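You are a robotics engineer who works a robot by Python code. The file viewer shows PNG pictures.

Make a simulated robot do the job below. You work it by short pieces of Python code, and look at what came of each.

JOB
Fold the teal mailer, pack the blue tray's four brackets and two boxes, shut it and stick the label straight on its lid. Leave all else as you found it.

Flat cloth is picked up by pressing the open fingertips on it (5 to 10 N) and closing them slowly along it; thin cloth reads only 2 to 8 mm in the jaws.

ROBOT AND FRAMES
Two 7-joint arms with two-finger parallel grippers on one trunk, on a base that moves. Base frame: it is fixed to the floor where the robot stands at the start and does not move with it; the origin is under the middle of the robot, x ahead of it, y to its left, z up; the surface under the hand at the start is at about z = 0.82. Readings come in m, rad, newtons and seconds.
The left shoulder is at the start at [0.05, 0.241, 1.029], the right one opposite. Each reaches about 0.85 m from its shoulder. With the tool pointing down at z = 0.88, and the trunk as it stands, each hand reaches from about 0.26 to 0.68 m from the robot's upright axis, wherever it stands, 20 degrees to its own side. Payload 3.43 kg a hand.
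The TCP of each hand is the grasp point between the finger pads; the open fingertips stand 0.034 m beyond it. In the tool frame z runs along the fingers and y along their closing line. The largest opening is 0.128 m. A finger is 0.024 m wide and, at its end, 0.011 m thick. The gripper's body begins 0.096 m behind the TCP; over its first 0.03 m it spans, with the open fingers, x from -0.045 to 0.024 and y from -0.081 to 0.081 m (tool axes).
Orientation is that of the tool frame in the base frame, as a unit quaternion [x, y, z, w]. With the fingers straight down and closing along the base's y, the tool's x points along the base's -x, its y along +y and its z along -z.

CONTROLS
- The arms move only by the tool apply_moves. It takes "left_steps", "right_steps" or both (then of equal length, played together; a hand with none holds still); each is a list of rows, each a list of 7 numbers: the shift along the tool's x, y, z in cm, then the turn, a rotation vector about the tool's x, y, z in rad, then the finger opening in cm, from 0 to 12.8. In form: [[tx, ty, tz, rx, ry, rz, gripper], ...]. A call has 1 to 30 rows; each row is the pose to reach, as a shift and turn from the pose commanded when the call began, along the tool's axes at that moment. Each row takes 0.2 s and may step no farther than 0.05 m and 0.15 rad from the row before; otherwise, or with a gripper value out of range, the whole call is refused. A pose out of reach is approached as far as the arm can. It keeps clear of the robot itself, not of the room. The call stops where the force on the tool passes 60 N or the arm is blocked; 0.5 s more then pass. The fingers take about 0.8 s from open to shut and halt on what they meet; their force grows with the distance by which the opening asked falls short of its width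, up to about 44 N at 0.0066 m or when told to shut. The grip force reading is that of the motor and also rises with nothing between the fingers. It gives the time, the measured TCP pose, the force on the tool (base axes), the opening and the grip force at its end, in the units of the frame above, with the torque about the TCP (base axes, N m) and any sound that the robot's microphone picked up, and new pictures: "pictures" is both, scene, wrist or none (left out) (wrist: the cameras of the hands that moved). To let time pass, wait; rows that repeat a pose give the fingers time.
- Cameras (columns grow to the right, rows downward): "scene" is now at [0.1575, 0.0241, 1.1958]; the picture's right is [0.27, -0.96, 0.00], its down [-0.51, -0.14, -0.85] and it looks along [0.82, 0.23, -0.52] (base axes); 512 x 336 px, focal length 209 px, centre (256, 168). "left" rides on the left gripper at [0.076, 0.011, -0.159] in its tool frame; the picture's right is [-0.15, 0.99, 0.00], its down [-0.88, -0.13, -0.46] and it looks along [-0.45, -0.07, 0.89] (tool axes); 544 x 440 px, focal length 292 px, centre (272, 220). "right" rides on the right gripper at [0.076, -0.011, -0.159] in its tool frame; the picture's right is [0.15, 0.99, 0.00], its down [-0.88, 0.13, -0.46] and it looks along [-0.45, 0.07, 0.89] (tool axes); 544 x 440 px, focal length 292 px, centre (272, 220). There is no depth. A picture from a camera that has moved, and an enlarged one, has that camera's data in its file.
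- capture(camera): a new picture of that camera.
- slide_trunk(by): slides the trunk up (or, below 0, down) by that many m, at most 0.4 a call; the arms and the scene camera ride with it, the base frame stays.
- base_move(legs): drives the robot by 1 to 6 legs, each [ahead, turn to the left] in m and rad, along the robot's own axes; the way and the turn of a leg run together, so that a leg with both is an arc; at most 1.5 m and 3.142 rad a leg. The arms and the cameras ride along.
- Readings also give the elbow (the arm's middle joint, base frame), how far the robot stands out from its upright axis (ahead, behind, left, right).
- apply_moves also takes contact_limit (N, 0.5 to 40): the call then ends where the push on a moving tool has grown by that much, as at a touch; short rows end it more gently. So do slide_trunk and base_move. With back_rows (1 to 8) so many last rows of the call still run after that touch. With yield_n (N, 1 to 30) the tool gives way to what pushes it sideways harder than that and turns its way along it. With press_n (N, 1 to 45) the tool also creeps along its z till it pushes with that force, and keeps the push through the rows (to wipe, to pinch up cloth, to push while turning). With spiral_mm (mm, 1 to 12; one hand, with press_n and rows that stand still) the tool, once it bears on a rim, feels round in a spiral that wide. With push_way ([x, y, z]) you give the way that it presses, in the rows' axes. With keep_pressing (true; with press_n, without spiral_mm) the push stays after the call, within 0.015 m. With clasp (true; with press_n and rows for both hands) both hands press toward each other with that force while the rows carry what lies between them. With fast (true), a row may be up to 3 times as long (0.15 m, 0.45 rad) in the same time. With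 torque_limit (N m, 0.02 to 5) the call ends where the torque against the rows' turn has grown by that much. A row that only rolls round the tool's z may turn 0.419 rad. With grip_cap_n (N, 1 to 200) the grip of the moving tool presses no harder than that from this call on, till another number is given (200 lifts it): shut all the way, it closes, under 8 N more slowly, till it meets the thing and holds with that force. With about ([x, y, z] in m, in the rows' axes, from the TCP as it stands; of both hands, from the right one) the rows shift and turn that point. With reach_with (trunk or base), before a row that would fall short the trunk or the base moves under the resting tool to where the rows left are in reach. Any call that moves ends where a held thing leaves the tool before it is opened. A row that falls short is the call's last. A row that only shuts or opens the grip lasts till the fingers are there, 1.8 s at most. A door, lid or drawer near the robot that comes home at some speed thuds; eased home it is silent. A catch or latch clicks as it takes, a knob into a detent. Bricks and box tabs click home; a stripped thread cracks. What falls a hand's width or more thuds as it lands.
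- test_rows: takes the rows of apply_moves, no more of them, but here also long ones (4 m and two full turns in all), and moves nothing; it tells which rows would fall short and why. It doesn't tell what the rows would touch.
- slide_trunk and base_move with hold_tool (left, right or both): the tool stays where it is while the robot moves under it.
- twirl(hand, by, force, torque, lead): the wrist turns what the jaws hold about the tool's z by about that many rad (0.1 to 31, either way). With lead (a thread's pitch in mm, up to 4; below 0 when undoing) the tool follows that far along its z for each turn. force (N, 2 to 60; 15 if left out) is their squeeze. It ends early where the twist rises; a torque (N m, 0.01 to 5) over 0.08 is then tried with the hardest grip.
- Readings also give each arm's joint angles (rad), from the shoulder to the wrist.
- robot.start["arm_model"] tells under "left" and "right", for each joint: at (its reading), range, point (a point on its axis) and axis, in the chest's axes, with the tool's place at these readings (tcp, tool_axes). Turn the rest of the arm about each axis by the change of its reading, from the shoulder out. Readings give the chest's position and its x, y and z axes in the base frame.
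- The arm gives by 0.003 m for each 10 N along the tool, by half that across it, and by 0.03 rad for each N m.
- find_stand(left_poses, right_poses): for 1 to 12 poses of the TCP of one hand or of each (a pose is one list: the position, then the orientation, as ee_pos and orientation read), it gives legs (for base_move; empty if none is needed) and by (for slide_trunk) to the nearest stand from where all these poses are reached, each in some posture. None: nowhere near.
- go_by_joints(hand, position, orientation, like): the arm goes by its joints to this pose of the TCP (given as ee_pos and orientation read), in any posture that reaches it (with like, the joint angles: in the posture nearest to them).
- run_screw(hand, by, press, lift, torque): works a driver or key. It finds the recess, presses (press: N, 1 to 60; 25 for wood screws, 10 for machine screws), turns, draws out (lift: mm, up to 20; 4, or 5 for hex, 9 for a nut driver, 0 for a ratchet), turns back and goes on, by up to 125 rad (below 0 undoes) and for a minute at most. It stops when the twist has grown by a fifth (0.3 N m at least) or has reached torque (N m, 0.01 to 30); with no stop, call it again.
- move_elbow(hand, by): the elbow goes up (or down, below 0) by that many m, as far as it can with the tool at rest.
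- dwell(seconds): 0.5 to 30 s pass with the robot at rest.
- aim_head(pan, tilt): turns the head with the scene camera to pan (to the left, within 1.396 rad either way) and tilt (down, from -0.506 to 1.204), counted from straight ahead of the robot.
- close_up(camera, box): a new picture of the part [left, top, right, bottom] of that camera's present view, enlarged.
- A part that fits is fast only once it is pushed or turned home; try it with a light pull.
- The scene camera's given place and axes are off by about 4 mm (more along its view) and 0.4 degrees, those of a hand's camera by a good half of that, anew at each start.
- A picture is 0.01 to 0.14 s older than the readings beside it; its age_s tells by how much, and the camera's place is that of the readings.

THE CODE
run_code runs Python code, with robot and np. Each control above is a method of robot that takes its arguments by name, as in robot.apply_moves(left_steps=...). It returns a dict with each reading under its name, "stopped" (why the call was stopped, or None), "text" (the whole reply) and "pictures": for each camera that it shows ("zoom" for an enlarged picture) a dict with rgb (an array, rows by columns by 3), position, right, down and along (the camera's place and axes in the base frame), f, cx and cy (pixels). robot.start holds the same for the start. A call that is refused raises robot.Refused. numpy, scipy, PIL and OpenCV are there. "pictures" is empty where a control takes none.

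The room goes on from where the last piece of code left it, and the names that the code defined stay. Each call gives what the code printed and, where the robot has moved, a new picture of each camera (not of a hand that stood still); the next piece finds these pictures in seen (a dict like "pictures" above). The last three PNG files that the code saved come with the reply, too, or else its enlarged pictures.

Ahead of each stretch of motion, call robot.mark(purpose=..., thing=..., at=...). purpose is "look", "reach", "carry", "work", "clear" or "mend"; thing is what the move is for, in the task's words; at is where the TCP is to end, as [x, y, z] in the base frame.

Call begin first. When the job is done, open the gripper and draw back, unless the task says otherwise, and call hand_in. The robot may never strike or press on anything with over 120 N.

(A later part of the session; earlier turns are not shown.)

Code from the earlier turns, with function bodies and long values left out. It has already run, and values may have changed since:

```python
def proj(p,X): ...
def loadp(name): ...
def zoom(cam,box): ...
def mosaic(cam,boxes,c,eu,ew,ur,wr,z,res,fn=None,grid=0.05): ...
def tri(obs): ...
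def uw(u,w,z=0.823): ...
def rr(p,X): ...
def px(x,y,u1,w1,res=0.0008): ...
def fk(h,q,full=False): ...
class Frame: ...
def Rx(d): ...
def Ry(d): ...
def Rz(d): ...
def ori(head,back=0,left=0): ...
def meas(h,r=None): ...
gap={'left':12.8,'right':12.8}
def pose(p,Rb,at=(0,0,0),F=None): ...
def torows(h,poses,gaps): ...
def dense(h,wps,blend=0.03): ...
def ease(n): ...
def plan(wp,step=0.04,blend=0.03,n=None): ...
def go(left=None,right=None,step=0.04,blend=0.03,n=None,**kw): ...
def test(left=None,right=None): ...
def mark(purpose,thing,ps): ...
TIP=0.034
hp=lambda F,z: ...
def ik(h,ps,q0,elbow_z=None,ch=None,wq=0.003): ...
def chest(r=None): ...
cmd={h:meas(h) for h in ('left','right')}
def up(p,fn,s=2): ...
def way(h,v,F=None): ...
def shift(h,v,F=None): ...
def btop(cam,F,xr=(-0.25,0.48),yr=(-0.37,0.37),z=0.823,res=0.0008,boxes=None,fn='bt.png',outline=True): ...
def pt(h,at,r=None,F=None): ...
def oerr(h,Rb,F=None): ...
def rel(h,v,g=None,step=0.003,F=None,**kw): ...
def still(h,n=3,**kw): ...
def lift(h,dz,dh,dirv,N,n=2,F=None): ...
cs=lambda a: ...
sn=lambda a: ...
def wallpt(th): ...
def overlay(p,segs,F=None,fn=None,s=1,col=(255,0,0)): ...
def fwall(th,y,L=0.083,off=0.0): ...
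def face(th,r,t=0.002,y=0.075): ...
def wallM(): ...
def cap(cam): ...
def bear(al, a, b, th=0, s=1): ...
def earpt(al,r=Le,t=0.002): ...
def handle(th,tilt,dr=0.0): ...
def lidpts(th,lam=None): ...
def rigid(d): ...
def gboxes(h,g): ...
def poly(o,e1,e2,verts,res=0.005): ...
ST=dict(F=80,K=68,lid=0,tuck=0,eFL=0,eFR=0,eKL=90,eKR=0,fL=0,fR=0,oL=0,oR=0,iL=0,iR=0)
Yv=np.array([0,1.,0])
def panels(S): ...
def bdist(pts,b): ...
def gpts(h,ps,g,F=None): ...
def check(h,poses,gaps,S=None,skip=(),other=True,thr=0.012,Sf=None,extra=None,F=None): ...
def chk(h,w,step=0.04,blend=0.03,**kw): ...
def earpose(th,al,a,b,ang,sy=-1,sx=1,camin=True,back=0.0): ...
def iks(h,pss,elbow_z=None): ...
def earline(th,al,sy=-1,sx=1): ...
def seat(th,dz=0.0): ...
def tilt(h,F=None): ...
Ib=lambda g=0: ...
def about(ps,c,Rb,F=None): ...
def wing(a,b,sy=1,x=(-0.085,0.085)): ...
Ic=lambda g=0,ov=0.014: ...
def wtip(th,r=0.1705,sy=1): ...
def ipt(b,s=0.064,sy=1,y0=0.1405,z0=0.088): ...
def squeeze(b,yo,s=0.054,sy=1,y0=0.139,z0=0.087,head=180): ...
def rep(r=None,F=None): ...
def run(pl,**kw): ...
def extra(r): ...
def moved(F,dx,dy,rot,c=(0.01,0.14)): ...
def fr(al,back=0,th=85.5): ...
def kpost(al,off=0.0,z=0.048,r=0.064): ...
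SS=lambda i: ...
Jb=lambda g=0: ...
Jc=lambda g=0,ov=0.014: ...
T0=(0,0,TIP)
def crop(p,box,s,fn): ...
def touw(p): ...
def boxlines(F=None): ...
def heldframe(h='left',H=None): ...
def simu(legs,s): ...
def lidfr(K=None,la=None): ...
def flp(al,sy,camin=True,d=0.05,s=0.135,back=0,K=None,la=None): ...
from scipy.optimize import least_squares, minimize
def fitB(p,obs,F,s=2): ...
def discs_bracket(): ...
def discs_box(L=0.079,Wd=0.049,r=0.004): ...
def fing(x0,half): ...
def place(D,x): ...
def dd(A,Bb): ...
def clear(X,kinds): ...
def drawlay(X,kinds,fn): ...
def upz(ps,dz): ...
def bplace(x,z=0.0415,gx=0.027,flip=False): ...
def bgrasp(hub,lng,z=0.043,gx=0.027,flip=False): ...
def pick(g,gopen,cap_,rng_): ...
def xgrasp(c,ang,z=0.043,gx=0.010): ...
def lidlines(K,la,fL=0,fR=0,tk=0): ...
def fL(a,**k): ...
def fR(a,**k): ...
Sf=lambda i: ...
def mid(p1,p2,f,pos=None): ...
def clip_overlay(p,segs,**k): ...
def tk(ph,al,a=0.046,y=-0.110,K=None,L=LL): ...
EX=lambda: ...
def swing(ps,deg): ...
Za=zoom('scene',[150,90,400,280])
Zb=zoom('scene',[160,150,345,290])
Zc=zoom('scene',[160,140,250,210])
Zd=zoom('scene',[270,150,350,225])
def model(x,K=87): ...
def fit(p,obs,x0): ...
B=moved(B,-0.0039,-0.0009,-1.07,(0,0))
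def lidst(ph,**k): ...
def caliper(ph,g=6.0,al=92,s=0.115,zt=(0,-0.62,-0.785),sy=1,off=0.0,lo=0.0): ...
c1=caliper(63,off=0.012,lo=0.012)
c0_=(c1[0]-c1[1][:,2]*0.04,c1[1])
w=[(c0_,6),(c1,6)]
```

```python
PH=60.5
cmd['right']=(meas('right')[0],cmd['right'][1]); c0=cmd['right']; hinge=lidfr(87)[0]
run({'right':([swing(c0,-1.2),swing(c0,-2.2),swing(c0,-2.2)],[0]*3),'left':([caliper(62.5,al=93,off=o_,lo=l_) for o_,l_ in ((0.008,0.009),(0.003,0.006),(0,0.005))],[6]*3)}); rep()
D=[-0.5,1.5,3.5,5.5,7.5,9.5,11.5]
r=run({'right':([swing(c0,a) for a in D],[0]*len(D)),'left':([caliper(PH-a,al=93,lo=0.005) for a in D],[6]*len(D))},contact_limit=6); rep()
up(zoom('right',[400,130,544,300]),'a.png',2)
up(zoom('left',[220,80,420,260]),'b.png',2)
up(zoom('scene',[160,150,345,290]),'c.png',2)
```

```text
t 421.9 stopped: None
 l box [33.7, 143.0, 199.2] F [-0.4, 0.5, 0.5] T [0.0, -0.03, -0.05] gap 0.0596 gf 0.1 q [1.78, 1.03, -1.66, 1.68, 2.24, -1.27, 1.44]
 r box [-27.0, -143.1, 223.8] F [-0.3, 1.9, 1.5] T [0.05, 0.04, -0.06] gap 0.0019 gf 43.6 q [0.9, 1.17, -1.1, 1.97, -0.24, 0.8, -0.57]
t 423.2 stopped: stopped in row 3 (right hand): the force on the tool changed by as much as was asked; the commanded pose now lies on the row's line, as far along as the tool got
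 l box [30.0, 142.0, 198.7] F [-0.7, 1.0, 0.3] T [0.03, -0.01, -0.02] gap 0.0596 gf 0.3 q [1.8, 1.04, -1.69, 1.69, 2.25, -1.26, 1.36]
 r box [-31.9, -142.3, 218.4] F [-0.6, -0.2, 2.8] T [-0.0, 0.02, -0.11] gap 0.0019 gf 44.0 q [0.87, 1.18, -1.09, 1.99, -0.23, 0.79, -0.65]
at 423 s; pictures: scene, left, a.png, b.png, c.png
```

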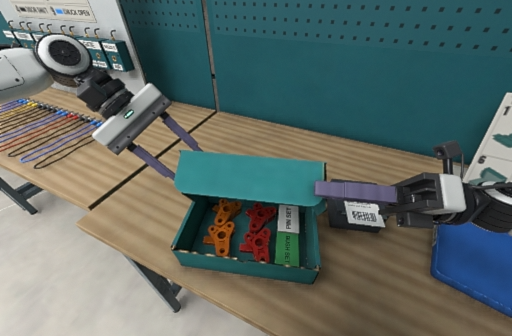

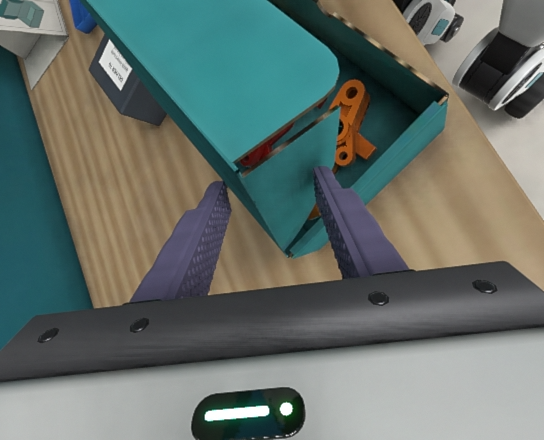

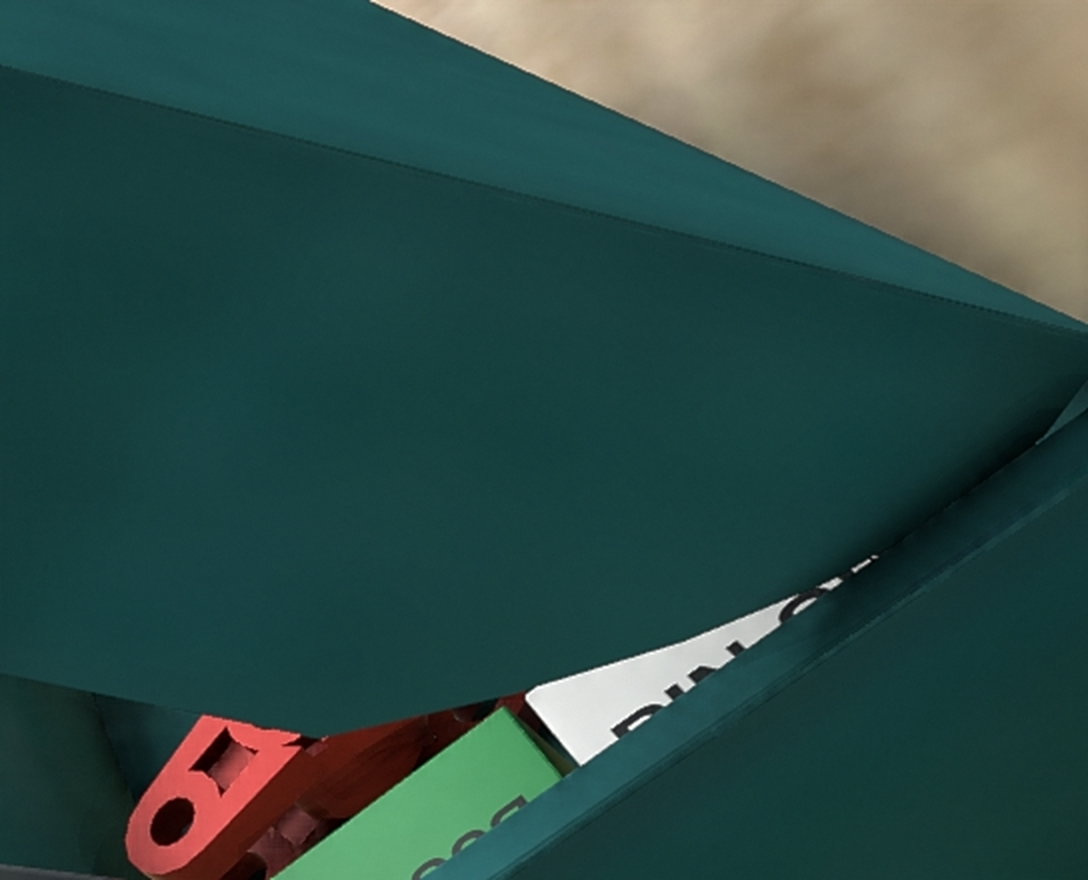

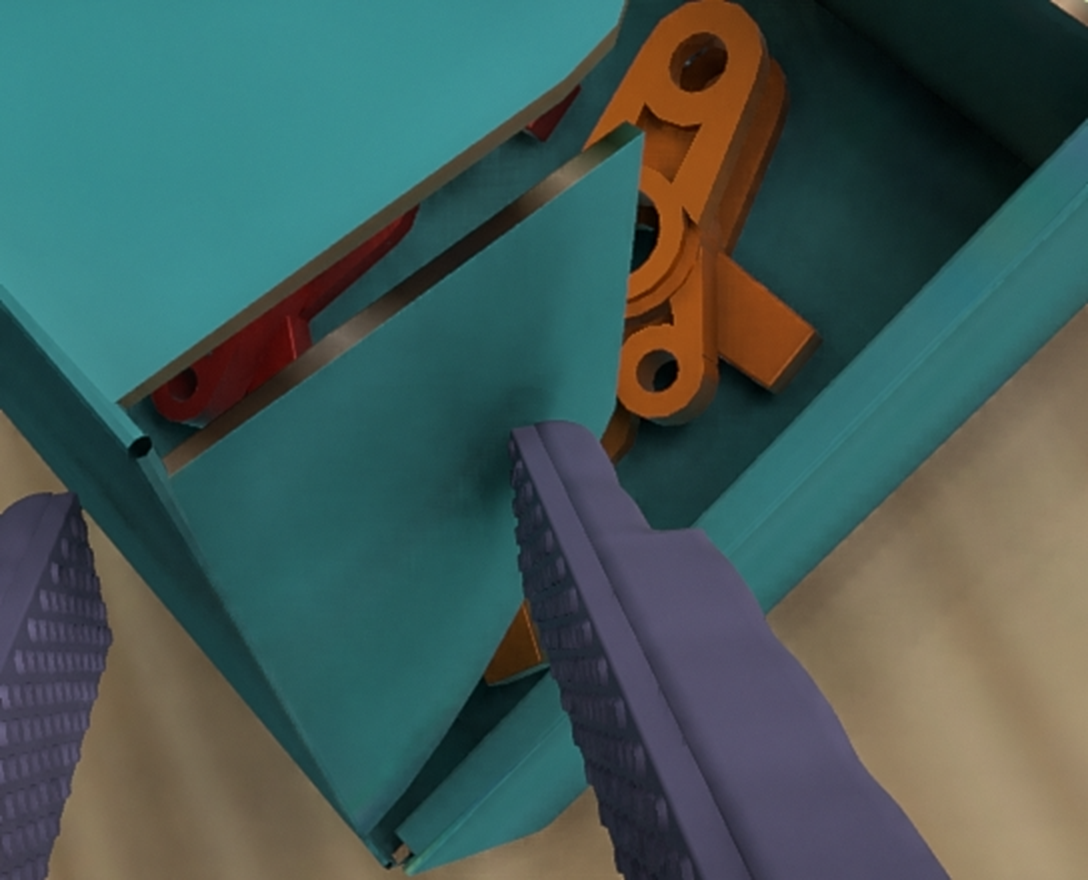

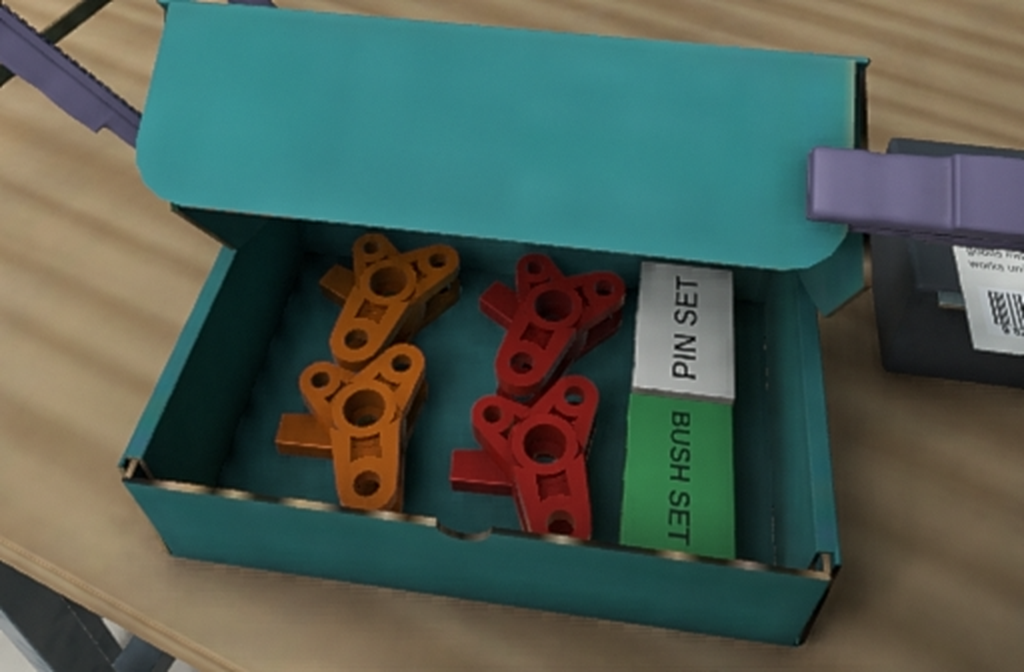

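```python
def rp(yaw=12,tilt_=16,psi=96):
    z=np.array([sn(yaw)*cs(tilt_),cs(yaw)*cs(tilt_),-sn(tilt_)]); x=np.array([cs(psi),0,sn(psi)]); x-=z*(x@z); x/=np.linalg.norm(x); return np.c_[x,np.cross(z,x),z]
RP=rp()
TC=np.array([[a,b,TIP-0.0008] for a in (-0.0112,0.0112) for b in (-0.0102,0.0102)])
def poke(ph,al=95,s=0.125,d=0.048,off=0.0,Rb=None):
    Rb=RP if Rb is None else Rb
    o,eb,n=lidfr(None,180-ph); ea=-Yv*cs(al)+n*sn(al); mf=-Yv*sn(al)-n*cs(al); c=o-0.1315*Yv+s*eb+d*ea+mf*(0.0015+off)
    k=np.argmin(TC@Rb.T@mf); return pose(c,Rb,TC[k])
cmd['right']=(meas('right')[0],cmd['right'][1]); cmd['left']=(meas('left')[0],cmd['left'][1])
c0=cmd['right']; eb=lidfr(None,180-60.5)[1]; yv=c0[1][:,1]*np.sign(c0[1][:,1]@B.v(eb))
opn=[((c0[0]+yv*(g-0.2)/200,c0[1]),g) for g in (1.2,2.6,4.0,5.0,5.0)]
o5=opn[-1][0]
wR=[((o5[0]+B.v([0,-0.045,0]),o5[1]),5.0),(mid(o5,poke(62,off=0.03),0.6,[-0.03,-0.225,0.21]),1),(poke(62,off=0.022),0)]
S1=lidst(62,fL=97,fR=83,tuck=50)
sv=cmd['right'],gap['right']; cmd['right']=o5; gap['right']=5.0
chk('right',wR,S=S1,thr=0.03,extra=EX(),blend=0.015)
cmd['right'],gap['right']=sv
for ph in (62,50,38):
    check('right',[poke(ph)],[0],S=lidst(ph,fL=95,fR=95,tuck=50),thr=0.05,extra=EX(),other=False); c=caliper(ph,al=90,s=0.133); print(caliper.info)
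    check('left',[c],[6],S=lidst(ph,fL=90,fR=95,tuck=50),thr=0.02,other=False)
iks('right',[x[0] for x in wR]+[poke(50),poke(38)])
```

```text
right 23 rows; near: {'fR/f+': (0.0046, 0), 'fR/F+': (0.0158, 0), 'tuck/f+': (0.0256, 0), 'tuck/f-': (-0.0033, 0), 'tuck/F-': (0.0252, 0), 'fR/f-': (0.0125, 22)}
right 1 rows; near: {'lid/f+': (0.0283, 0), 'lid/f-': (0.0383, 0), 'lid/F+': (0.0415, 0), 'fR/f+': (0.0024, 0), 'fR/f-': (0.0014, 0), 'fR/F+': (0.0341, 0), 'fR/F-': (0.0324, 0)}
{'lid_Y': np.float64(0.102), 'lid_s': np.float64(0.133), 'flap_d': np.float64(0.051), 'flap_z': np.float64(0.179)}
left 1 rows; near: {'lid/f-': (0.0025, 0), 'lid/F-': (0.0141, 0), 'fL/f+': (0.0018, 0), 'fL/f-': (0.016, 0), 'fL/F-': (0.016, 0)}
right 1 rows; near: {'eFR/f-': (0.0486, 0), 'lid/f+': (0.0302, 0), 'lid/f-': (0.0391, 0), 'lid/F+': (0.0416, 0), 'lid/F-': (0.0491, 0), 'fR/f+': (0.0022, 0), 'fR/f-': (0.0017, 0), 'fR/F+': (0.0339, 0), 'fR/F-': (0.032, 0), 'oR/f+': (0.0442, 0), 'oR/f-': (0.0435, 0), 'iR/f+': (0.0425, 0), 'iR/f-': (0.0415, 0)}
{'lid_Y': np.float64(0.094), 'lid_s': np.float64(0.133), 'flap_d': np.float64(0.046), 'flap_z': np.float64(0.158)}
left 1 rows; near: {'lid/f-': (0.0029, 0), 'lid/F-': (0.0184, 0), 'fL/f+': (0.0018, 0)}
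right 1 rows; near: {'eFR/f+': (0.0252, 0), 'eFR/f-': (0.0218, 0), 'eFR/F+': (0.0425, 0), 'eFR/F-': (0.0385, 0), 'eKR/f+': (0.0369, 0), 'eKR/f-': (0.0428, 0), 'lid/f+': (0.0329, 0), 'lid/f-': (0.0401, 0), 'lid/F+': (0.0423, 0), 'lid/F-': (0.0482, 0), 'fR/f+': (0.0029, 0), 'fR/f-': (0.0017, 0), 'fR/F+': (0.0338, 0), 'fR/F-': (0.0318, 0), 'oR/f+': (0.0192, 0), 'oR/f-': (0.0187, 0), 'oR/F+': (0.0363, 0), 'oR/F-': (0.0329, 0), 'iR/f+': (0.0169, 0), 'iR/f-': (0.0161, 0), 'iR/F+': (0.0398, 0), 'iR/F-': (0.0364, 0), 'label/body': (0.0361, 0), 'disp/body': (0.0411, 0)}
{'lid_Y': np.float64(0.089), 'lid_s': np.float64(0.133), 'flap_d': np.float64(0.042), 'flap_z': np.float64(0.135)}
left 1 rows; near: {'lid/f-': (0.0034, 0), 'fL/f+': (0.0021, 0)}
   [ 0.85  1.33 -1.04  2.   -0.14  0.91 -0.68] 0.0 0.0 [ 0.12 -0.54 -0.05]
   [ 0.83  1.42 -0.99  1.98 -0.32  0.91 -1.19] 0.0 0.0 [ 0.1  -0.55 -0.03]
   [ 0.82  1.31 -1.01  2.04 -0.6   0.67 -1.44] 0.0 0.0 [ 0.13 -0.54 -0.06]
   [ 0.78  1.28 -1.06  2.09 -0.65  0.58 -1.45] 0.0 0.0 [ 0.13 -0.53 -0.07]
   [ 0.7   1.28 -1.06  2.1  -0.61  0.55 -1.55] 0.0 0.0 [ 0.12 -0.53 -0.07]
at 423 s; pictures: none, as the robot has not moved
```

```python
opn=[((c0[0]+yv*(g-0.2)/200,c0[1]),g) for g in (0.8,2.0,3.4,4.7,5.6,5.6)]
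cL_=caliper(62,al=90,s=0.133); l0=cmd['left']
mark('mend',"side flaps of the teal mailer's lid",poke(62))
r=run({'right':([x[0] for x in opn],[x[1] for x in opn]),'left':([mid(l0,cL_,f) for f in (0.35,0.75,1,1,1,1)],[6]*6)}); rep()
o5=cmd['right']
wR=[((o5[0]+B.v([0,-0.045,0]),o5[1]),5.6),(mid(o5,poke(62,off=0.03),0.6,[-0.03,-0.225,0.21]),1),(poke(62,off=0.022),0)]
go(right=wR,step=0.035,blend=0.015)
Zb=zoom('scene',[160,130,360,290]); up(Zb,'c.png',2)
up(cap('right'),'a.png',2)
```

```text
t 424.6 stopped: None
 l box [19.2, 144.6, 212.8] F [1.2, 1.1, 0.6] T [-0.06, -0.05, 0.04] gap 0.0597 gf 0.9 q [1.83, 1.07, -1.68, 1.73, 2.26, -1.28, 1.44]
 r box [-47.0, -142.2, 241.4] F [0.5, 0.1, -0.3] T [0.03, -0.04, -0.01] gap 0.0564 gf 0.0 q [0.89, 1.23, -1.06, 2.06, -0.22, 0.77, -0.61]
t 427.8 stopped: None
 l box [19.1, 144.6, 212.6] F [2.1, -0.2, 1.1] T [-0.02, -0.03, 0.01] gap 0.0597 gf 1.3 q [1.83, 1.07, -1.68, 1.73, 2.26, -1.28, 1.44]
 r box [-2.7, -187.0, 170.2] F [-1.1, -1.3, 0.0] T [-0.01, -0.03, 0.0] gap 0.0000 gf 33.0 q [0.76, 1.3, -0.95, 2.04, -0.62, 0.68, -1.43]
at 428 s; pictures: scene, right, left, c.png, a.png
```

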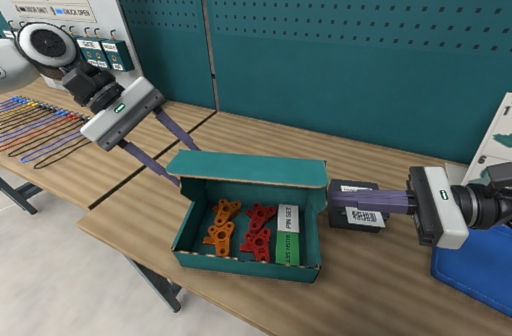

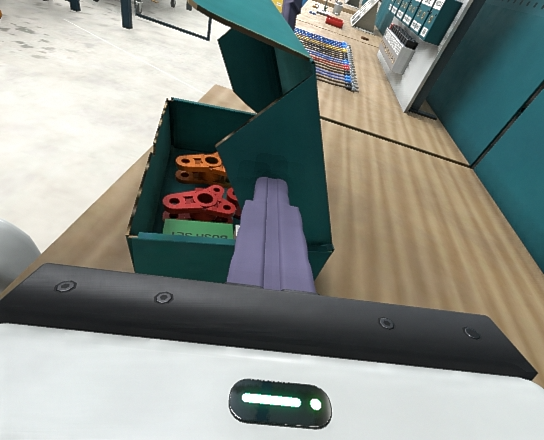

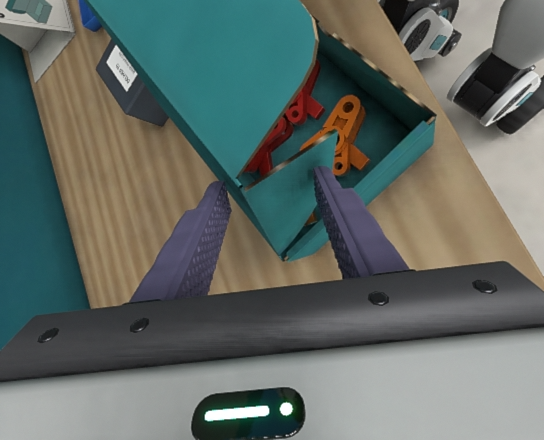

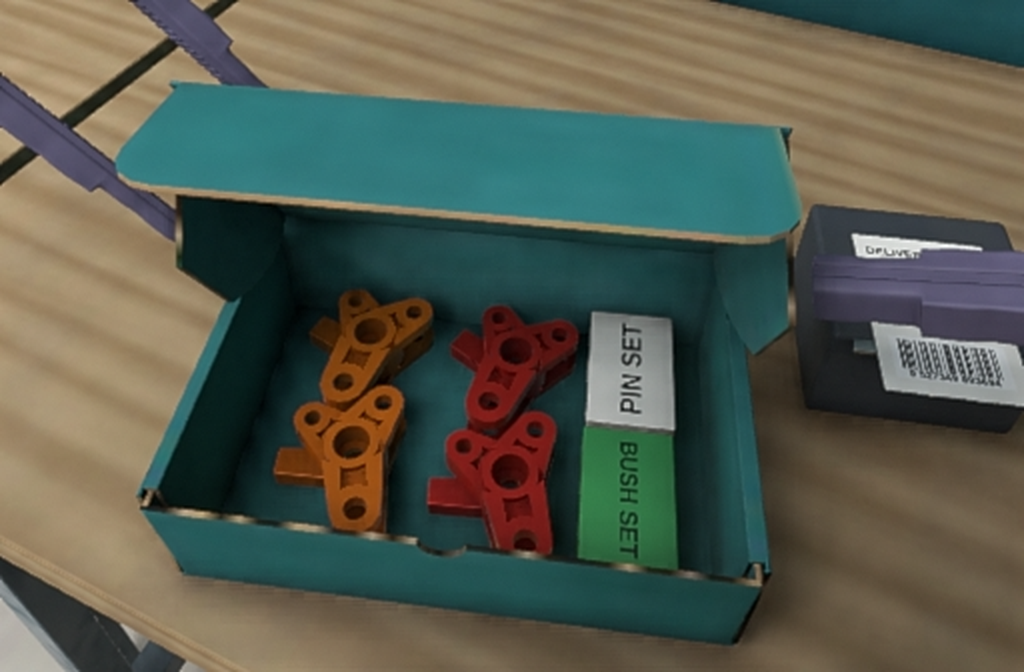

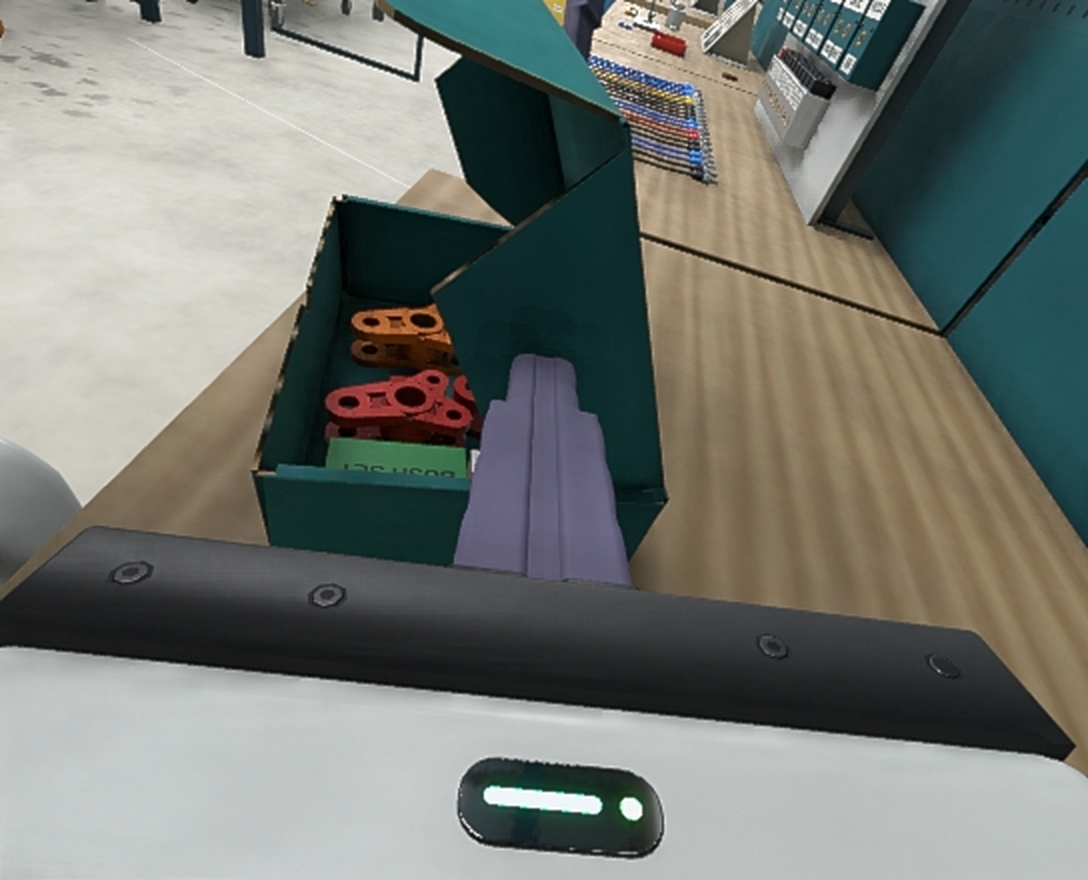

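```python
def model(x,K=87):
    dx,dy,rot,ph,aL,aR,tk_=x; F=moved(B,dx,dy,rot,(0,0)); o,eb,n=lidfr(K,180-ph); P={}
    et=eb*cs(tk_)+n*sn(tk_)
    for sd,sy,al in (('L',1,aL),('R',-1,aR)):
        ea=sy*Yv*cs(al)+n*sn(al); h=o+sy*0.132*Yv
        P['lid'+sd]=F.p(o+sy*0.133*Yv+0.180*eb-0.001*n); P['f1'+sd]=F.p(h+0.075*ea+0.147*eb); P['f2'+sd]=F.p(h+0.075*ea+0.077*eb)
        P['bot'+sd]=F.p([-0.093,sy*0.1415,0]); P['rim'+sd]=F.p([-0.092,sy*0.146,0.087]); P['top'+sd]=F.p([-0.095,sy*0.141,0.085])
        P['hin'+sd]=F.p(o+sy*0.141*Yv); P['tk'+sd]=F.p(o+0.180*eb+0.080*et+sy*0.108*Yv)
    return P,F
def fit(obs,x0,prior=None):
    def f(x):
        P=model(x)[0]; e=[(proj(p,P[k])*2-np.array(v))/(2*p['f'])*np.linalg.norm(P[k]-p['position'])*1000 for p,o_ in obs for k,v in o_.items()]
        return np.concatenate(e+[(np.array(x)-x0)*[100,100,.1,.02,.02,.02,.02]])
    r=least_squares(f,x0,x_scale=[.001,.001,.3,1,1,1,1]); print(r.x.round(4),f(r.x)[:-7].round(1)); return r.x
oS=(Zb,dict(lidL=(171,83),lidR=(792,129),f1L=(177,266),f1R=(793,327),f2L=(230,300),f2R=(755,353),botL=(182,573),botR=(737,641),rimL=(138,496),rimR=(772,572),tkL=(148,188),tkR=(752,241)))
oR=(seen['right'],dict(lidR=(626,121),f1R=(431,291),topR=(254,472),hinR=(667,499),topL=(333,198),f1L=(437,77)))
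x0=[0,0,0,62,97,83,50]
xs=fit([oS],x0); xr=fit([oR],x0); xj=fit([oS,oR],x0)
```

```text
[-1.00000e-04  1.40000e-03  2.95700e-01  6.34443e+01  9.54623e+01
  8.40054e+01  5.50543e+01] [ 0.4 -1.8  0.4 -1.7  0.   0.9 -0.2 -0.6 -0.   2.3  0.2  1.2  3.8  2.
 -4.6  2.3 -0.6 -2.6  1.2 -2.6 -1.9  0.5  1.5  0.3]
[-5.600000e-03  1.500000e-03  5.380000e-01  6.315290e+01  1.138489e+02
  8.148000e+01  5.000000e+01] [ 2.  -3.  -2.3  0.7  0.2  1.5  1.4  0.6  0.5 -4.5 -0.4  1.2]
[-1.70000e-03  1.30000e-03  1.07000e-01  6.32768e+01  9.62182e+01
  8.40177e+01  5.35975e+01] [-0.1 -0.6  0.8  0.2  0.5  2.3  0.   1.7  0.7  3.5  0.4  3.3  3.   3.3
 -4.7  4.9 -1.4 -1.4  1.2 -0.2 -3.2  0.3  1.8  0.8  5.5 -2.2  0.4 -0.8
  3.6  1.3  4.3  1.5  6.4 -3.6 -1.4 -3.1]
at 428 s; pictures: none, as the robot has not moved
```

```python
B=moved(B,-0.002,0.0012,0.2,(0,0))
cmd['right']=(meas('right')[0],cmd['right'][1])
run({'right':([poke(63,96,off=o_) for o_ in (0.014,0.006,0.001,0)],[0]*4)}); rep()
lref=cmd['left']; dl=lref[0]-caliper(62,al=90,s=0.133)[0]; print(B.iv(dl))
def cal2(ph): c=caliper(ph,al=90,s=0.133); f=min(1,(62-ph)/15); return (c[0]+dl*(1-f)+f*B.v([0,0.002,0]),c[1])
PHS=np.arange(60,36,-2.0)
mark('work',"teal mailer's lid",cal2(37))
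r=run({'right':([poke(p_+1,96) for p_ in PHS],[0]*len(PHS)),'left':([cal2(p_) for p_ in PHS],[6]*len(PHS))},contact_limit=6); rep()
Zb=zoom('scene',[160,150,360,300]); up(Zb,'c.png',2)
up(cap('right'),'a.png',2); up(cap('left'),'b.png',2)
```

```text
t 428.9 stopped: None
 l box [21.6, 143.3, 212.7] F [0.6, 1.0, 1.3] T [-0.07, -0.03, 0.07] gap 0.0599 gf 1.1 q [1.83, 1.07, -1.68, 1.73, 2.26, -1.28, 1.43]
 r box [0.3, -163.6, 175.9] F [-0.1, 0.3, 0.3] T [-0.01, -0.02, -0.01] gap 0.0000 gf 33.0 q [0.84, 1.24, -1.02, 2.06, -0.71, 0.63, -1.33]
[ 2.50185061e-03 -1.27466158e-03  2.22044605e-16]
t 431.8 stopped: None
 l box [-9.8, 138.1, 174.6] F [0.6, 0.4, 2.0] T [-0.05, 0.01, 0.05] gap 0.0594 gf 1.2 q [1.72, 1.16, -1.64, 1.9, 2.18, -1.19, 1.07]
 r box [-27.1, -164.9, 128.9] F [-0.2, -0.4, -0.9] T [-0.01, -0.0, -0.01] gap 0.0000 gf 33.6 q [0.67, 1.27, -1.01, 2.1, -0.65, 0.56, -1.53]
at 432 s; pictures: scene, right, left, c.png, a.png, b.png
```

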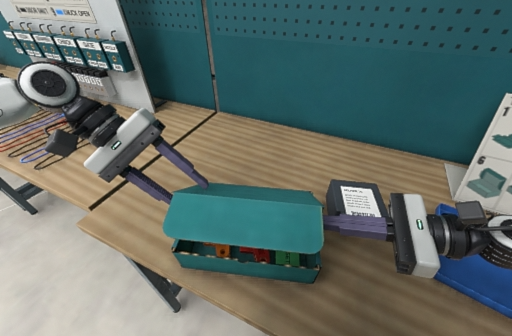

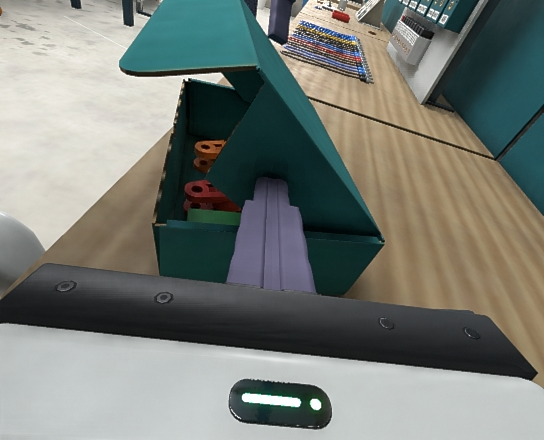

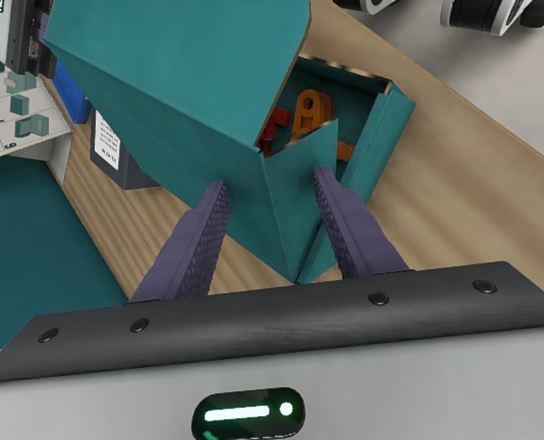

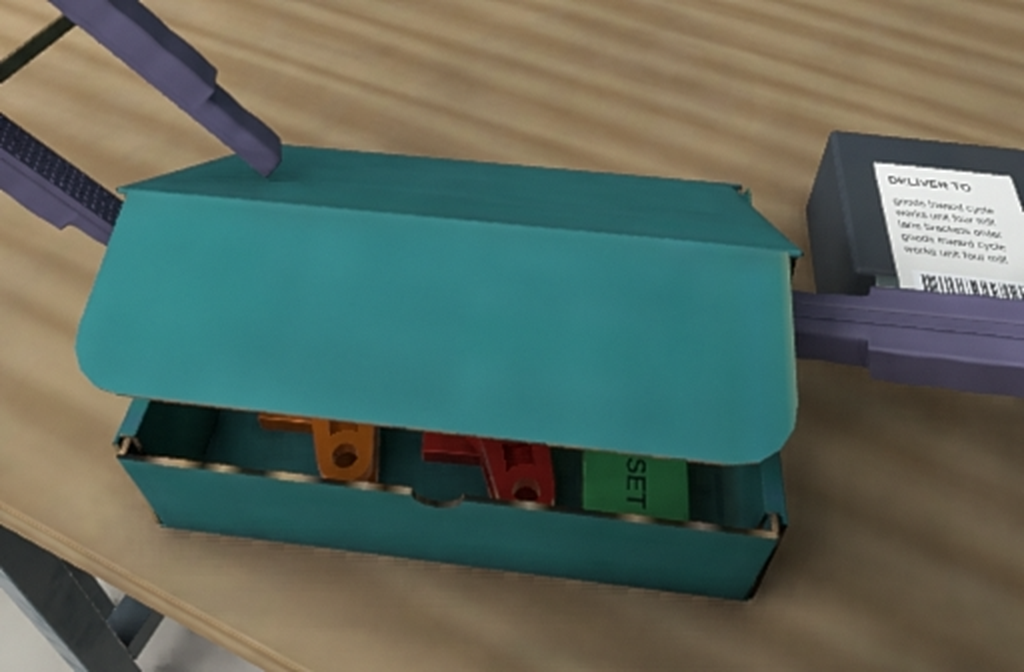

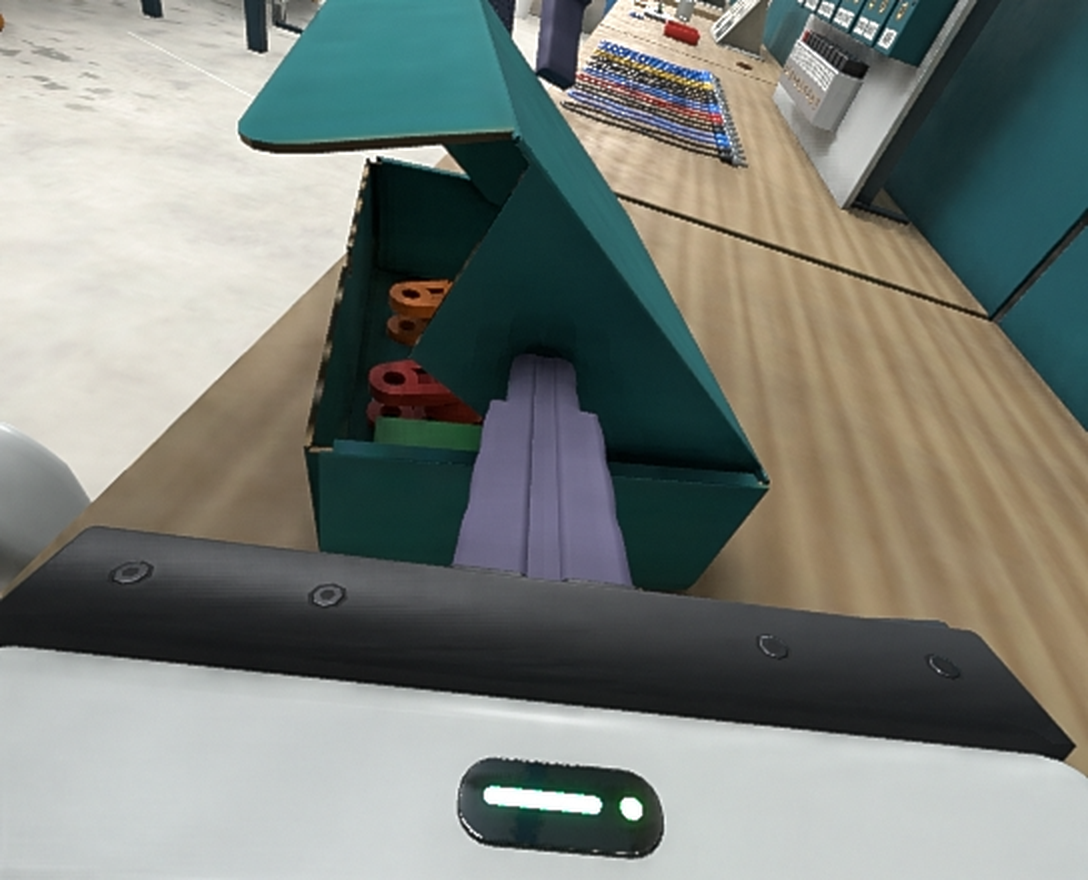

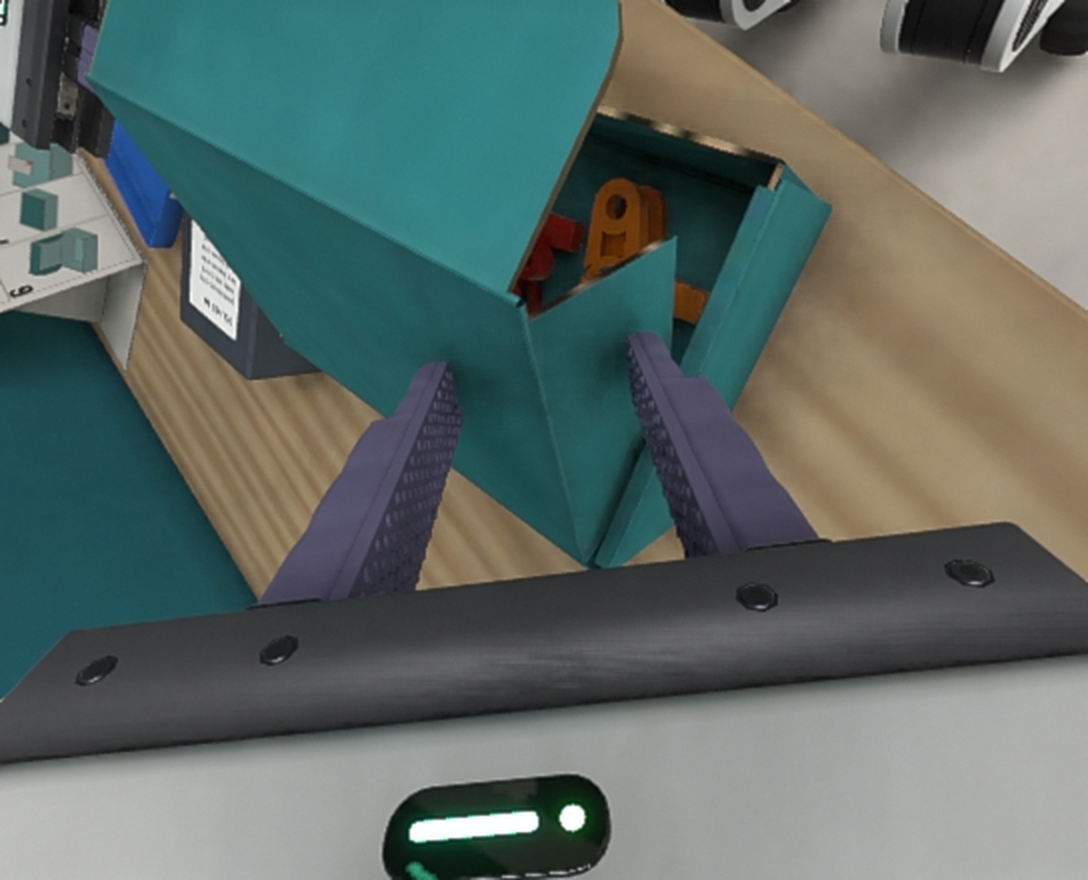

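```python
oS=(Zb,dict(lidL=(117,188),lidR=(802,255),botL=(162,526),botR=(752,598),rimL=(112,441),rimR=(789,521),tkL=(106,392),tkR=(752,465)))
oR=(seen['right'],dict(lidR=(519,138),f1R=(411,357),topR=(305,450),hinR=(768,484),topL=(367,160)))
oL=(seen['left'],dict(lidL=(520,303),lidR=(86,78),f1L=(676,237),topL=(779,161),botL=(830,207)))
x0=[0,0,0,39,95,95,54]
xs=fit([oS],x0); xr=fit([oR],x0); xl=fit([oL],x0); xj=fit([oS,oR,oL],x0)
p=seen['right']; m=meas('right'); print(proj(p,m[0]+m[1]@np.array([0.012,0,0.033]))*2)
p=seen['left']; m=meas('left'); print([proj(p,m[0]+m[1]@np.array([0.012,s_*0.0297,0.033]))*2 for s_ in (1,-1)])
```

```text
[ 1.20000e-03 -2.00000e-04  2.78100e-01  3.85735e+01  9.50000e+01
  9.50000e+01  4.66158e+01] [ 1.2  0.5  0.8 -1.4  3.3  1.9 -4.4  1.6  0.6 -0.8  1.5 -1.4 -1.6  0.6
 -1.3  0.2]
[-4.20000e-03  4.00000e-04  3.34900e-01  3.86417e+01  9.50000e+01
  9.57360e+01  5.40000e+01] [-0.1 -0.8 -2.4 -0.3  1.   1.1  2.7  0.4  0.2 -3.9]
[-4.00000e-03  3.60000e-03  4.85900e-01  3.85431e+01  9.25055e+01
  9.50000e+01  5.40000e+01] [ 0.3 -0.3 -0.5  0.1  0.4 -1.3  0.2  3.1 -0.4 -1.7]
[-2.10000e-03  8.00000e-04  3.90300e-01  3.86083e+01  9.03512e+01
  9.55961e+01  4.38144e+01] [-1.3  3.1  0.3  1.   0.9  6.  -5.   5.2 -1.9  2.9  1.   1.9 -5.5  2.
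 -0.9  1.7  2.2 -0.2 -0.1 -0.   3.6  1.1  4.6  0.2  2.6 -3.5 -2.5  0.9
 -2.2  2.2 -0.4  1.  -3.9  5.  -4.7 -0.1]
[548.74658023 356.19613776]
[array([620.58234149, 342.5795606 ]), array([450.26066831, 367.40184147])]
at 432 s; pictures: none, as the robot has not moved
```

```python
B=moved(B,-0.004,0.0015,0.38,(0,0)); PH=38.6
im=clip_overlay(seen['right'],lidlines(87,180-PH,92,95,50)+boxlines(),fn='a.png',s=2)
def push(ph,al,c=0.048,y=-0.04,off=0.0,Rb=None):
    Rb=RP if Rb is None else Rb
    o,eb,n=lidfr(None,180-ph); et=eb*cs(al)+n*sn(al); m=-(n*cs(al)-eb*sn(al))
    p=o+0.1795*eb+c*et+y*Yv+m*(0.002+off); k=np.argmin(TC@Rb.T@m); push.p=p; push.k=k
    push.tip=o+0.1795*eb+0.080*et+m*0.002
    return pose(p,Rb,TC[k])
PP=[(38.6,50),(38.6,60),(38.6,70),(38.5,78),(38,85),(36,92),(33,99),(30,104),(27,106),(24,105.5),(21,104),(18,102)]
for x in PP:
    ps=push(*x); print(x,push.k,push.p.round(4)[[0,2]],push.tip.round(4)[[0,2]])
    check('right',[ps],[0],S=lidst(x[0],fL=88,fR=88,tuck=x[1]),thr=0.015,extra=EX(),other=False)
iks('right',[push(*x) for x in PP[::3]+PP[-1:]])
pk=cmd['right']
wR=[((pk[0]-pk[1][:,2]*0.032,pk[1]),0),(push(PH,50,y=-0.17,off=0.026),0),(push(PH,50,y=-0.09,off=0.024),0),(push(PH,50,off=0.012),0)]
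chk('right',wR,S=lidst(PH,fL=92,fR=90,tuck=48),thr=0.02,extra=EX(),blend=0.015)
```

```text
(38.6, 50) 1 [-0.0918  0.1903] [-0.1232  0.184 ]
right 1 rows; near: {'tuck/f+': (0.0021, 0), 'tuck/f-': (0.0043, 0), 'tuck/F+': (0.0121, 0), 'tuck/F-': (0.0138, 0)}
(38.6, 60) 1 [-0.0898  0.1822] [-0.1196  0.1705]
right 1 rows; near: {'tuck/f+': (0.0021, 0), 'tuck/f-': (0.0061, 0), 'tuck/F+': (0.012, 0)}
(38.6, 70) 1 [-0.0864  0.1746] [-0.1137  0.1579]
right 1 rows; near: {'tuck/f+': (0.0022, 0), 'tuck/f-': (0.0074, 0), 'tuck/F+': (0.0118, 0)}
(38.5, 78) 1 [-0.0829  0.1686] [-0.1076  0.1483]
right 1 rows; near: {'tuck/f+': (0.0022, 0), 'tuck/f-': (0.0085, 0), 'tuck/F+': (0.0108, 0)}
(38, 85) 1 [-0.0798  0.1627] [-0.1016  0.1393]
right 1 rows; near: {'tuck/f+': (0.0022, 0), 'tuck/f-': (0.0096, 0), 'tuck/F+': (0.0098, 0)}
(36, 92) 1 [-0.0778  0.1527] [-0.0957  0.1262]
right 1 rows; near: {'tuck/f+': (0.0022, 0), 'tuck/f-': (0.0108, 0), 'tuck/F+': (0.0086, 0)}
(33, 99) 1 [-0.076   0.1406] [-0.089   0.1114]
right 1 rows; near: {'tuck/f+': (0.0023, 0), 'tuck/f-': (0.0121, 0), 'tuck/F+': (0.0072, 0)}
(30, 104) 1 [-0.0747  0.13  ] [-0.0835  0.0993]
right 1 rows; near: {'tuck/f+': (0.0023, 0), 'tuck/f-': (0.0131, 0), 'tuck/F+': (0.006, 0)}
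(27, 106) 1 [-0.0752  0.1206] [-0.0813  0.0892]
right 1 rows; near: {'tuck/f+': (0.0024, 0), 'tuck/f-': (0.0133, 0), 'tuck/F+': (0.0053, 0)}
(24, 105.5) 1 [-0.0772  0.1117] [-0.0819  0.0801]
right 1 rows; near: {'tuck/f+': (0.0024, 0), 'tuck/f-': (0.0134, 0), 'tuck/F+': (0.005, 0)}
(21, 104) 1 [-0.0795  0.1028] [-0.0834  0.0711]
right 1 rows; near: {'tuck/f+': (0.0024, 0), 'tuck/f-': (0.0134, 0), 'tuck/F+': (0.0048, 0)}
(18, 102) 1 [-0.0818  0.0938] [-0.0852  0.062 ]
right 1 rows; near: {'F/f+': (0.0078, 0), 'F/f-': (0.0065, 0), 'tuck/f+': (0.0025, 0), 'tuck/f-': (0.0135, 0), 'tuck/F+': (0.0046, 0)}
   [ 0.83  1.12 -1.01  2.46 -1.54  0.45 -0.42] 0.0127 0.033 [ 0.17 -0.51 -0.09]
   [ 0.78  1.12 -1.04  2.46 -1.64  0.41 -0.41] 0.0037 0.009 [ 0.16 -0.51 -0.1 ]
   [ 0.72  1.11 -1.08  2.43 -1.66  0.37 -0.48] 0.0 0.0 [ 0.16 -0.51 -0.11]
   [ 0.66  1.1  -1.13  2.38 -1.64  0.32 -0.6 ] 0.0 0.0 [ 0.15 -0.51 -0.12]
   [ 0.62  1.09 -1.16  2.37 -1.63  0.29 -0.67] 0.0 0.0 [ 0.15 -0.51 -0.12]
right 17 rows; near: {'fR/f+': (0.0088, 0), 'fR/f-': (0.0069, 0), 'tuck/f+': (0.0124, 16), 'tuck/f-': (0.0136, 16)}
at 432 s; pictures: a.png
```

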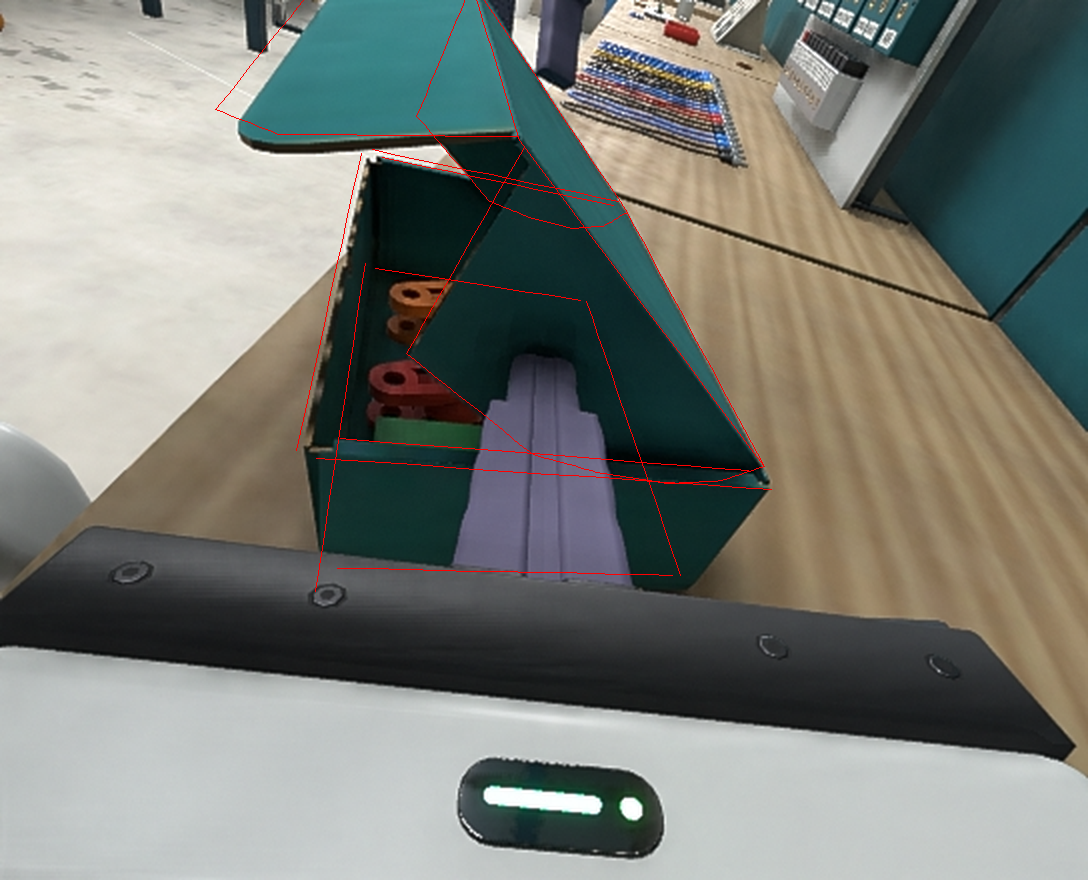

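```python
RP=rp(7,16,96); YP=-0.06
def pu(ph,al,**k): return push(ph,al,y=k.pop('y',YP),**k)
wR=[((pk[0]-pk[1][:,2]*0.032,pk[1]),0),(pu(PH,53,y=-0.17,off=0.024),0),(pu(PH,53,y=-0.10,off=0.02),0),(pu(PH,53,off=0.006),0)]
chk('right',wR,S=lidst(PH,fL=92,fR=90,tuck=53),thr=0.02,extra=EX(),blend=0.015)
iks('right',[x[0] for x in wR]+[pu(*x) for x in PP[::3]+PP[-1:]])
test(right=wR+[(pu(*x),0) for x in PP])
def stop_pose(gapx=0.003,z=0.058,y=-0.035): return pose([0.0975+0.012+gapx,y,z],ori(180),T0)
lc=cmd['left']
wL=[((lc[0]-lc[1][:,2]*0.045+B.v([0.01,0,0.005]),lc[1]),6),(pose([0.10,0.09,0.175],ori(182,left=14),T0),8),(stop_pose(0.012,0.13),9),(stop_pose(0.010),9)]
chk('left',wL,S=lidst(38,fL=88,fR=88,tuck=85),thr=0.03,extra=EX(),blend=0.02)
iks('left',[x[0] for x in wL]); test(left=wL)
```

```text
right 15 rows; near: {'fR/f+': (0.0093, 0), 'fR/f-': (0.0075, 0), 'tuck/f+': (0.0088, 14), 'tuck/f-': (0.0105, 14), 'tuck/F+': (0.018, 14)}
   [ 0.62  1.37 -0.96  2.1  -0.52  0.62 -1.63] 0.0 0.0 [ 0.1  -0.54 -0.06]
   [ 0.75  1.69 -0.91  2.38 -0.28  0.7  -1.62] 0.0 0.0 [ 0.04 -0.55  0.02]
   [ 0.91  1.42 -1.02  2.46 -0.76  0.5  -1.12] 0.0 0.0 [ 0.11 -0.55 -0.03]
   [ 1.01  1.25 -1.18  2.46 -1.12  0.41 -0.8 ] 0.0001 0.0 [ 0.15 -0.53 -0.05]
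   [ 1.    1.25 -1.18  2.46 -1.12  0.41 -0.82] 0.0 0.0 [ 0.15 -0.53 -0.06]
   [ 0.94  1.22 -1.19  2.41 -1.1   0.4  -0.92] 0.0 0.0 [ 0.15 -0.53 -0.07]
   [ 0.86  1.19 -1.19  2.35 -1.07  0.4  -1.04] 0.0 0.0 [ 0.15 -0.52 -0.08]
   [ 0.77  1.17 -1.2   2.31 -1.05  0.38 -1.16] 0.0 0.0 [ 0.15 -0.52 -0.09]
   [ 0.7   1.16 -1.2   2.3  -1.04  0.37 -1.24] 0.0 0.0 [ 0.15 -0.52 -0.1 ]
every row is in reach
left 25 rows; near: {'lid/f+': (0.0116, 24), 'lid/f-': (0.0116, 24), 'fL/f+': (0.0069, 0), 'fL/F+': (0.0285, 0), 'K/f+': (0.0117, 24), 'K/f-': (0.0117, 24), 'lid/F+': (0.0131, 24), 'lid/F-': (0.0131, 24), 'K/F+': (0.0137, 24), 'K/F-': (0.0137, 24)}
   [ 1.79  1.17 -1.6   1.79  2.25 -1.34  1.04] 0.0 0.0 [0.19 0.52 0.03]
   [ 1.88  0.6  -1.7   1.39  1.99 -1.5   0.81] 0.0 0.0 [0.3  0.4  0.08]
   [ 1.84  0.06 -1.79  1.02  1.9  -1.55  0.91] 0.0 0.0 [0.35 0.24 0.08]
   [ 1.73  0.07 -1.84  1.07  1.84 -1.42  0.94] 0.0 0.0 [0.36 0.24 0.04]
every row is in reach
at 432 s; pictures: scene
```

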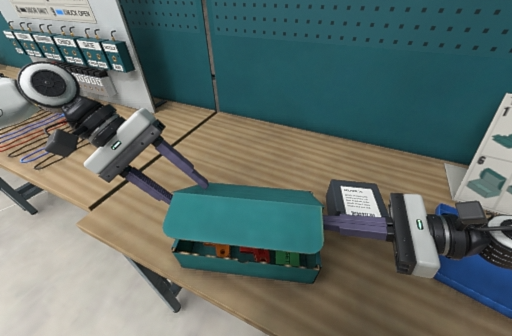

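```python
mark('reach',"tuck flap of the teal mailer's lid",pu(PH,53))
go(right=wR,step=0.03,blend=0.015)
mark('work',"tuck flap of the teal mailer's lid",pu(18,102))
Q=[(38.6,53),(38.6,59),(38.6,66),(38.6,73),(38.5,79),(38.3,83),(38.2,85)]
r=run({'right':([pu(*x) for x in Q],[0]*len(Q))}); rep(); print(r['right_elbow'])
clip_overlay(cap('right'),lidlines(87,180-38.2,88,88,85)+boxlines(),fn='a.png',s=2)
clip_overlay(cap('left'),lidlines(87,180-38.2,92,88,85)+boxlines(),fn='b.png',s=2)
```

```text
t 434.5 stopped: None
 l box [-5.7, 137.5, 176.2] F [1.1, 1.5, 1.5] T [-0.06, 0.0, 0.07] gap 0.0594 gf 0.4 q [1.73, 1.16, -1.64, 1.89, 2.18, -1.2, 1.07]
 r box [-107.7, -87.7, 213.1] F [-0.7, 0.1, 0.1] T [0.01, 0.04, -0.05] gap 0.0000 gf 33.2 q [0.9, 1.23, -1.03, 2.46, -1.16, 0.46, -0.77]
t 436.2 stopped: None
 l box [-6.0, 137.4, 176.1] F [0.9, 2.0, 0.7] T [-0.04, 0.03, 0.05] gap 0.0594 gf 1.1 q [1.73, 1.16, -1.64, 1.89, 2.18, -1.2, 1.07]
 r box [-94.3, -86.6, 183.5] F [-3.5, -1.8, 0.8] T [0.02, 0.07, 0.05] gap 0.0000 gf 33.5 q [0.82, 1.19, -1.05, 2.39, -1.13, 0.46, -0.91]
[0.3566, -0.4694, 1.0594]
at 436 s; pictures: scene, right, a.png, b.png
```

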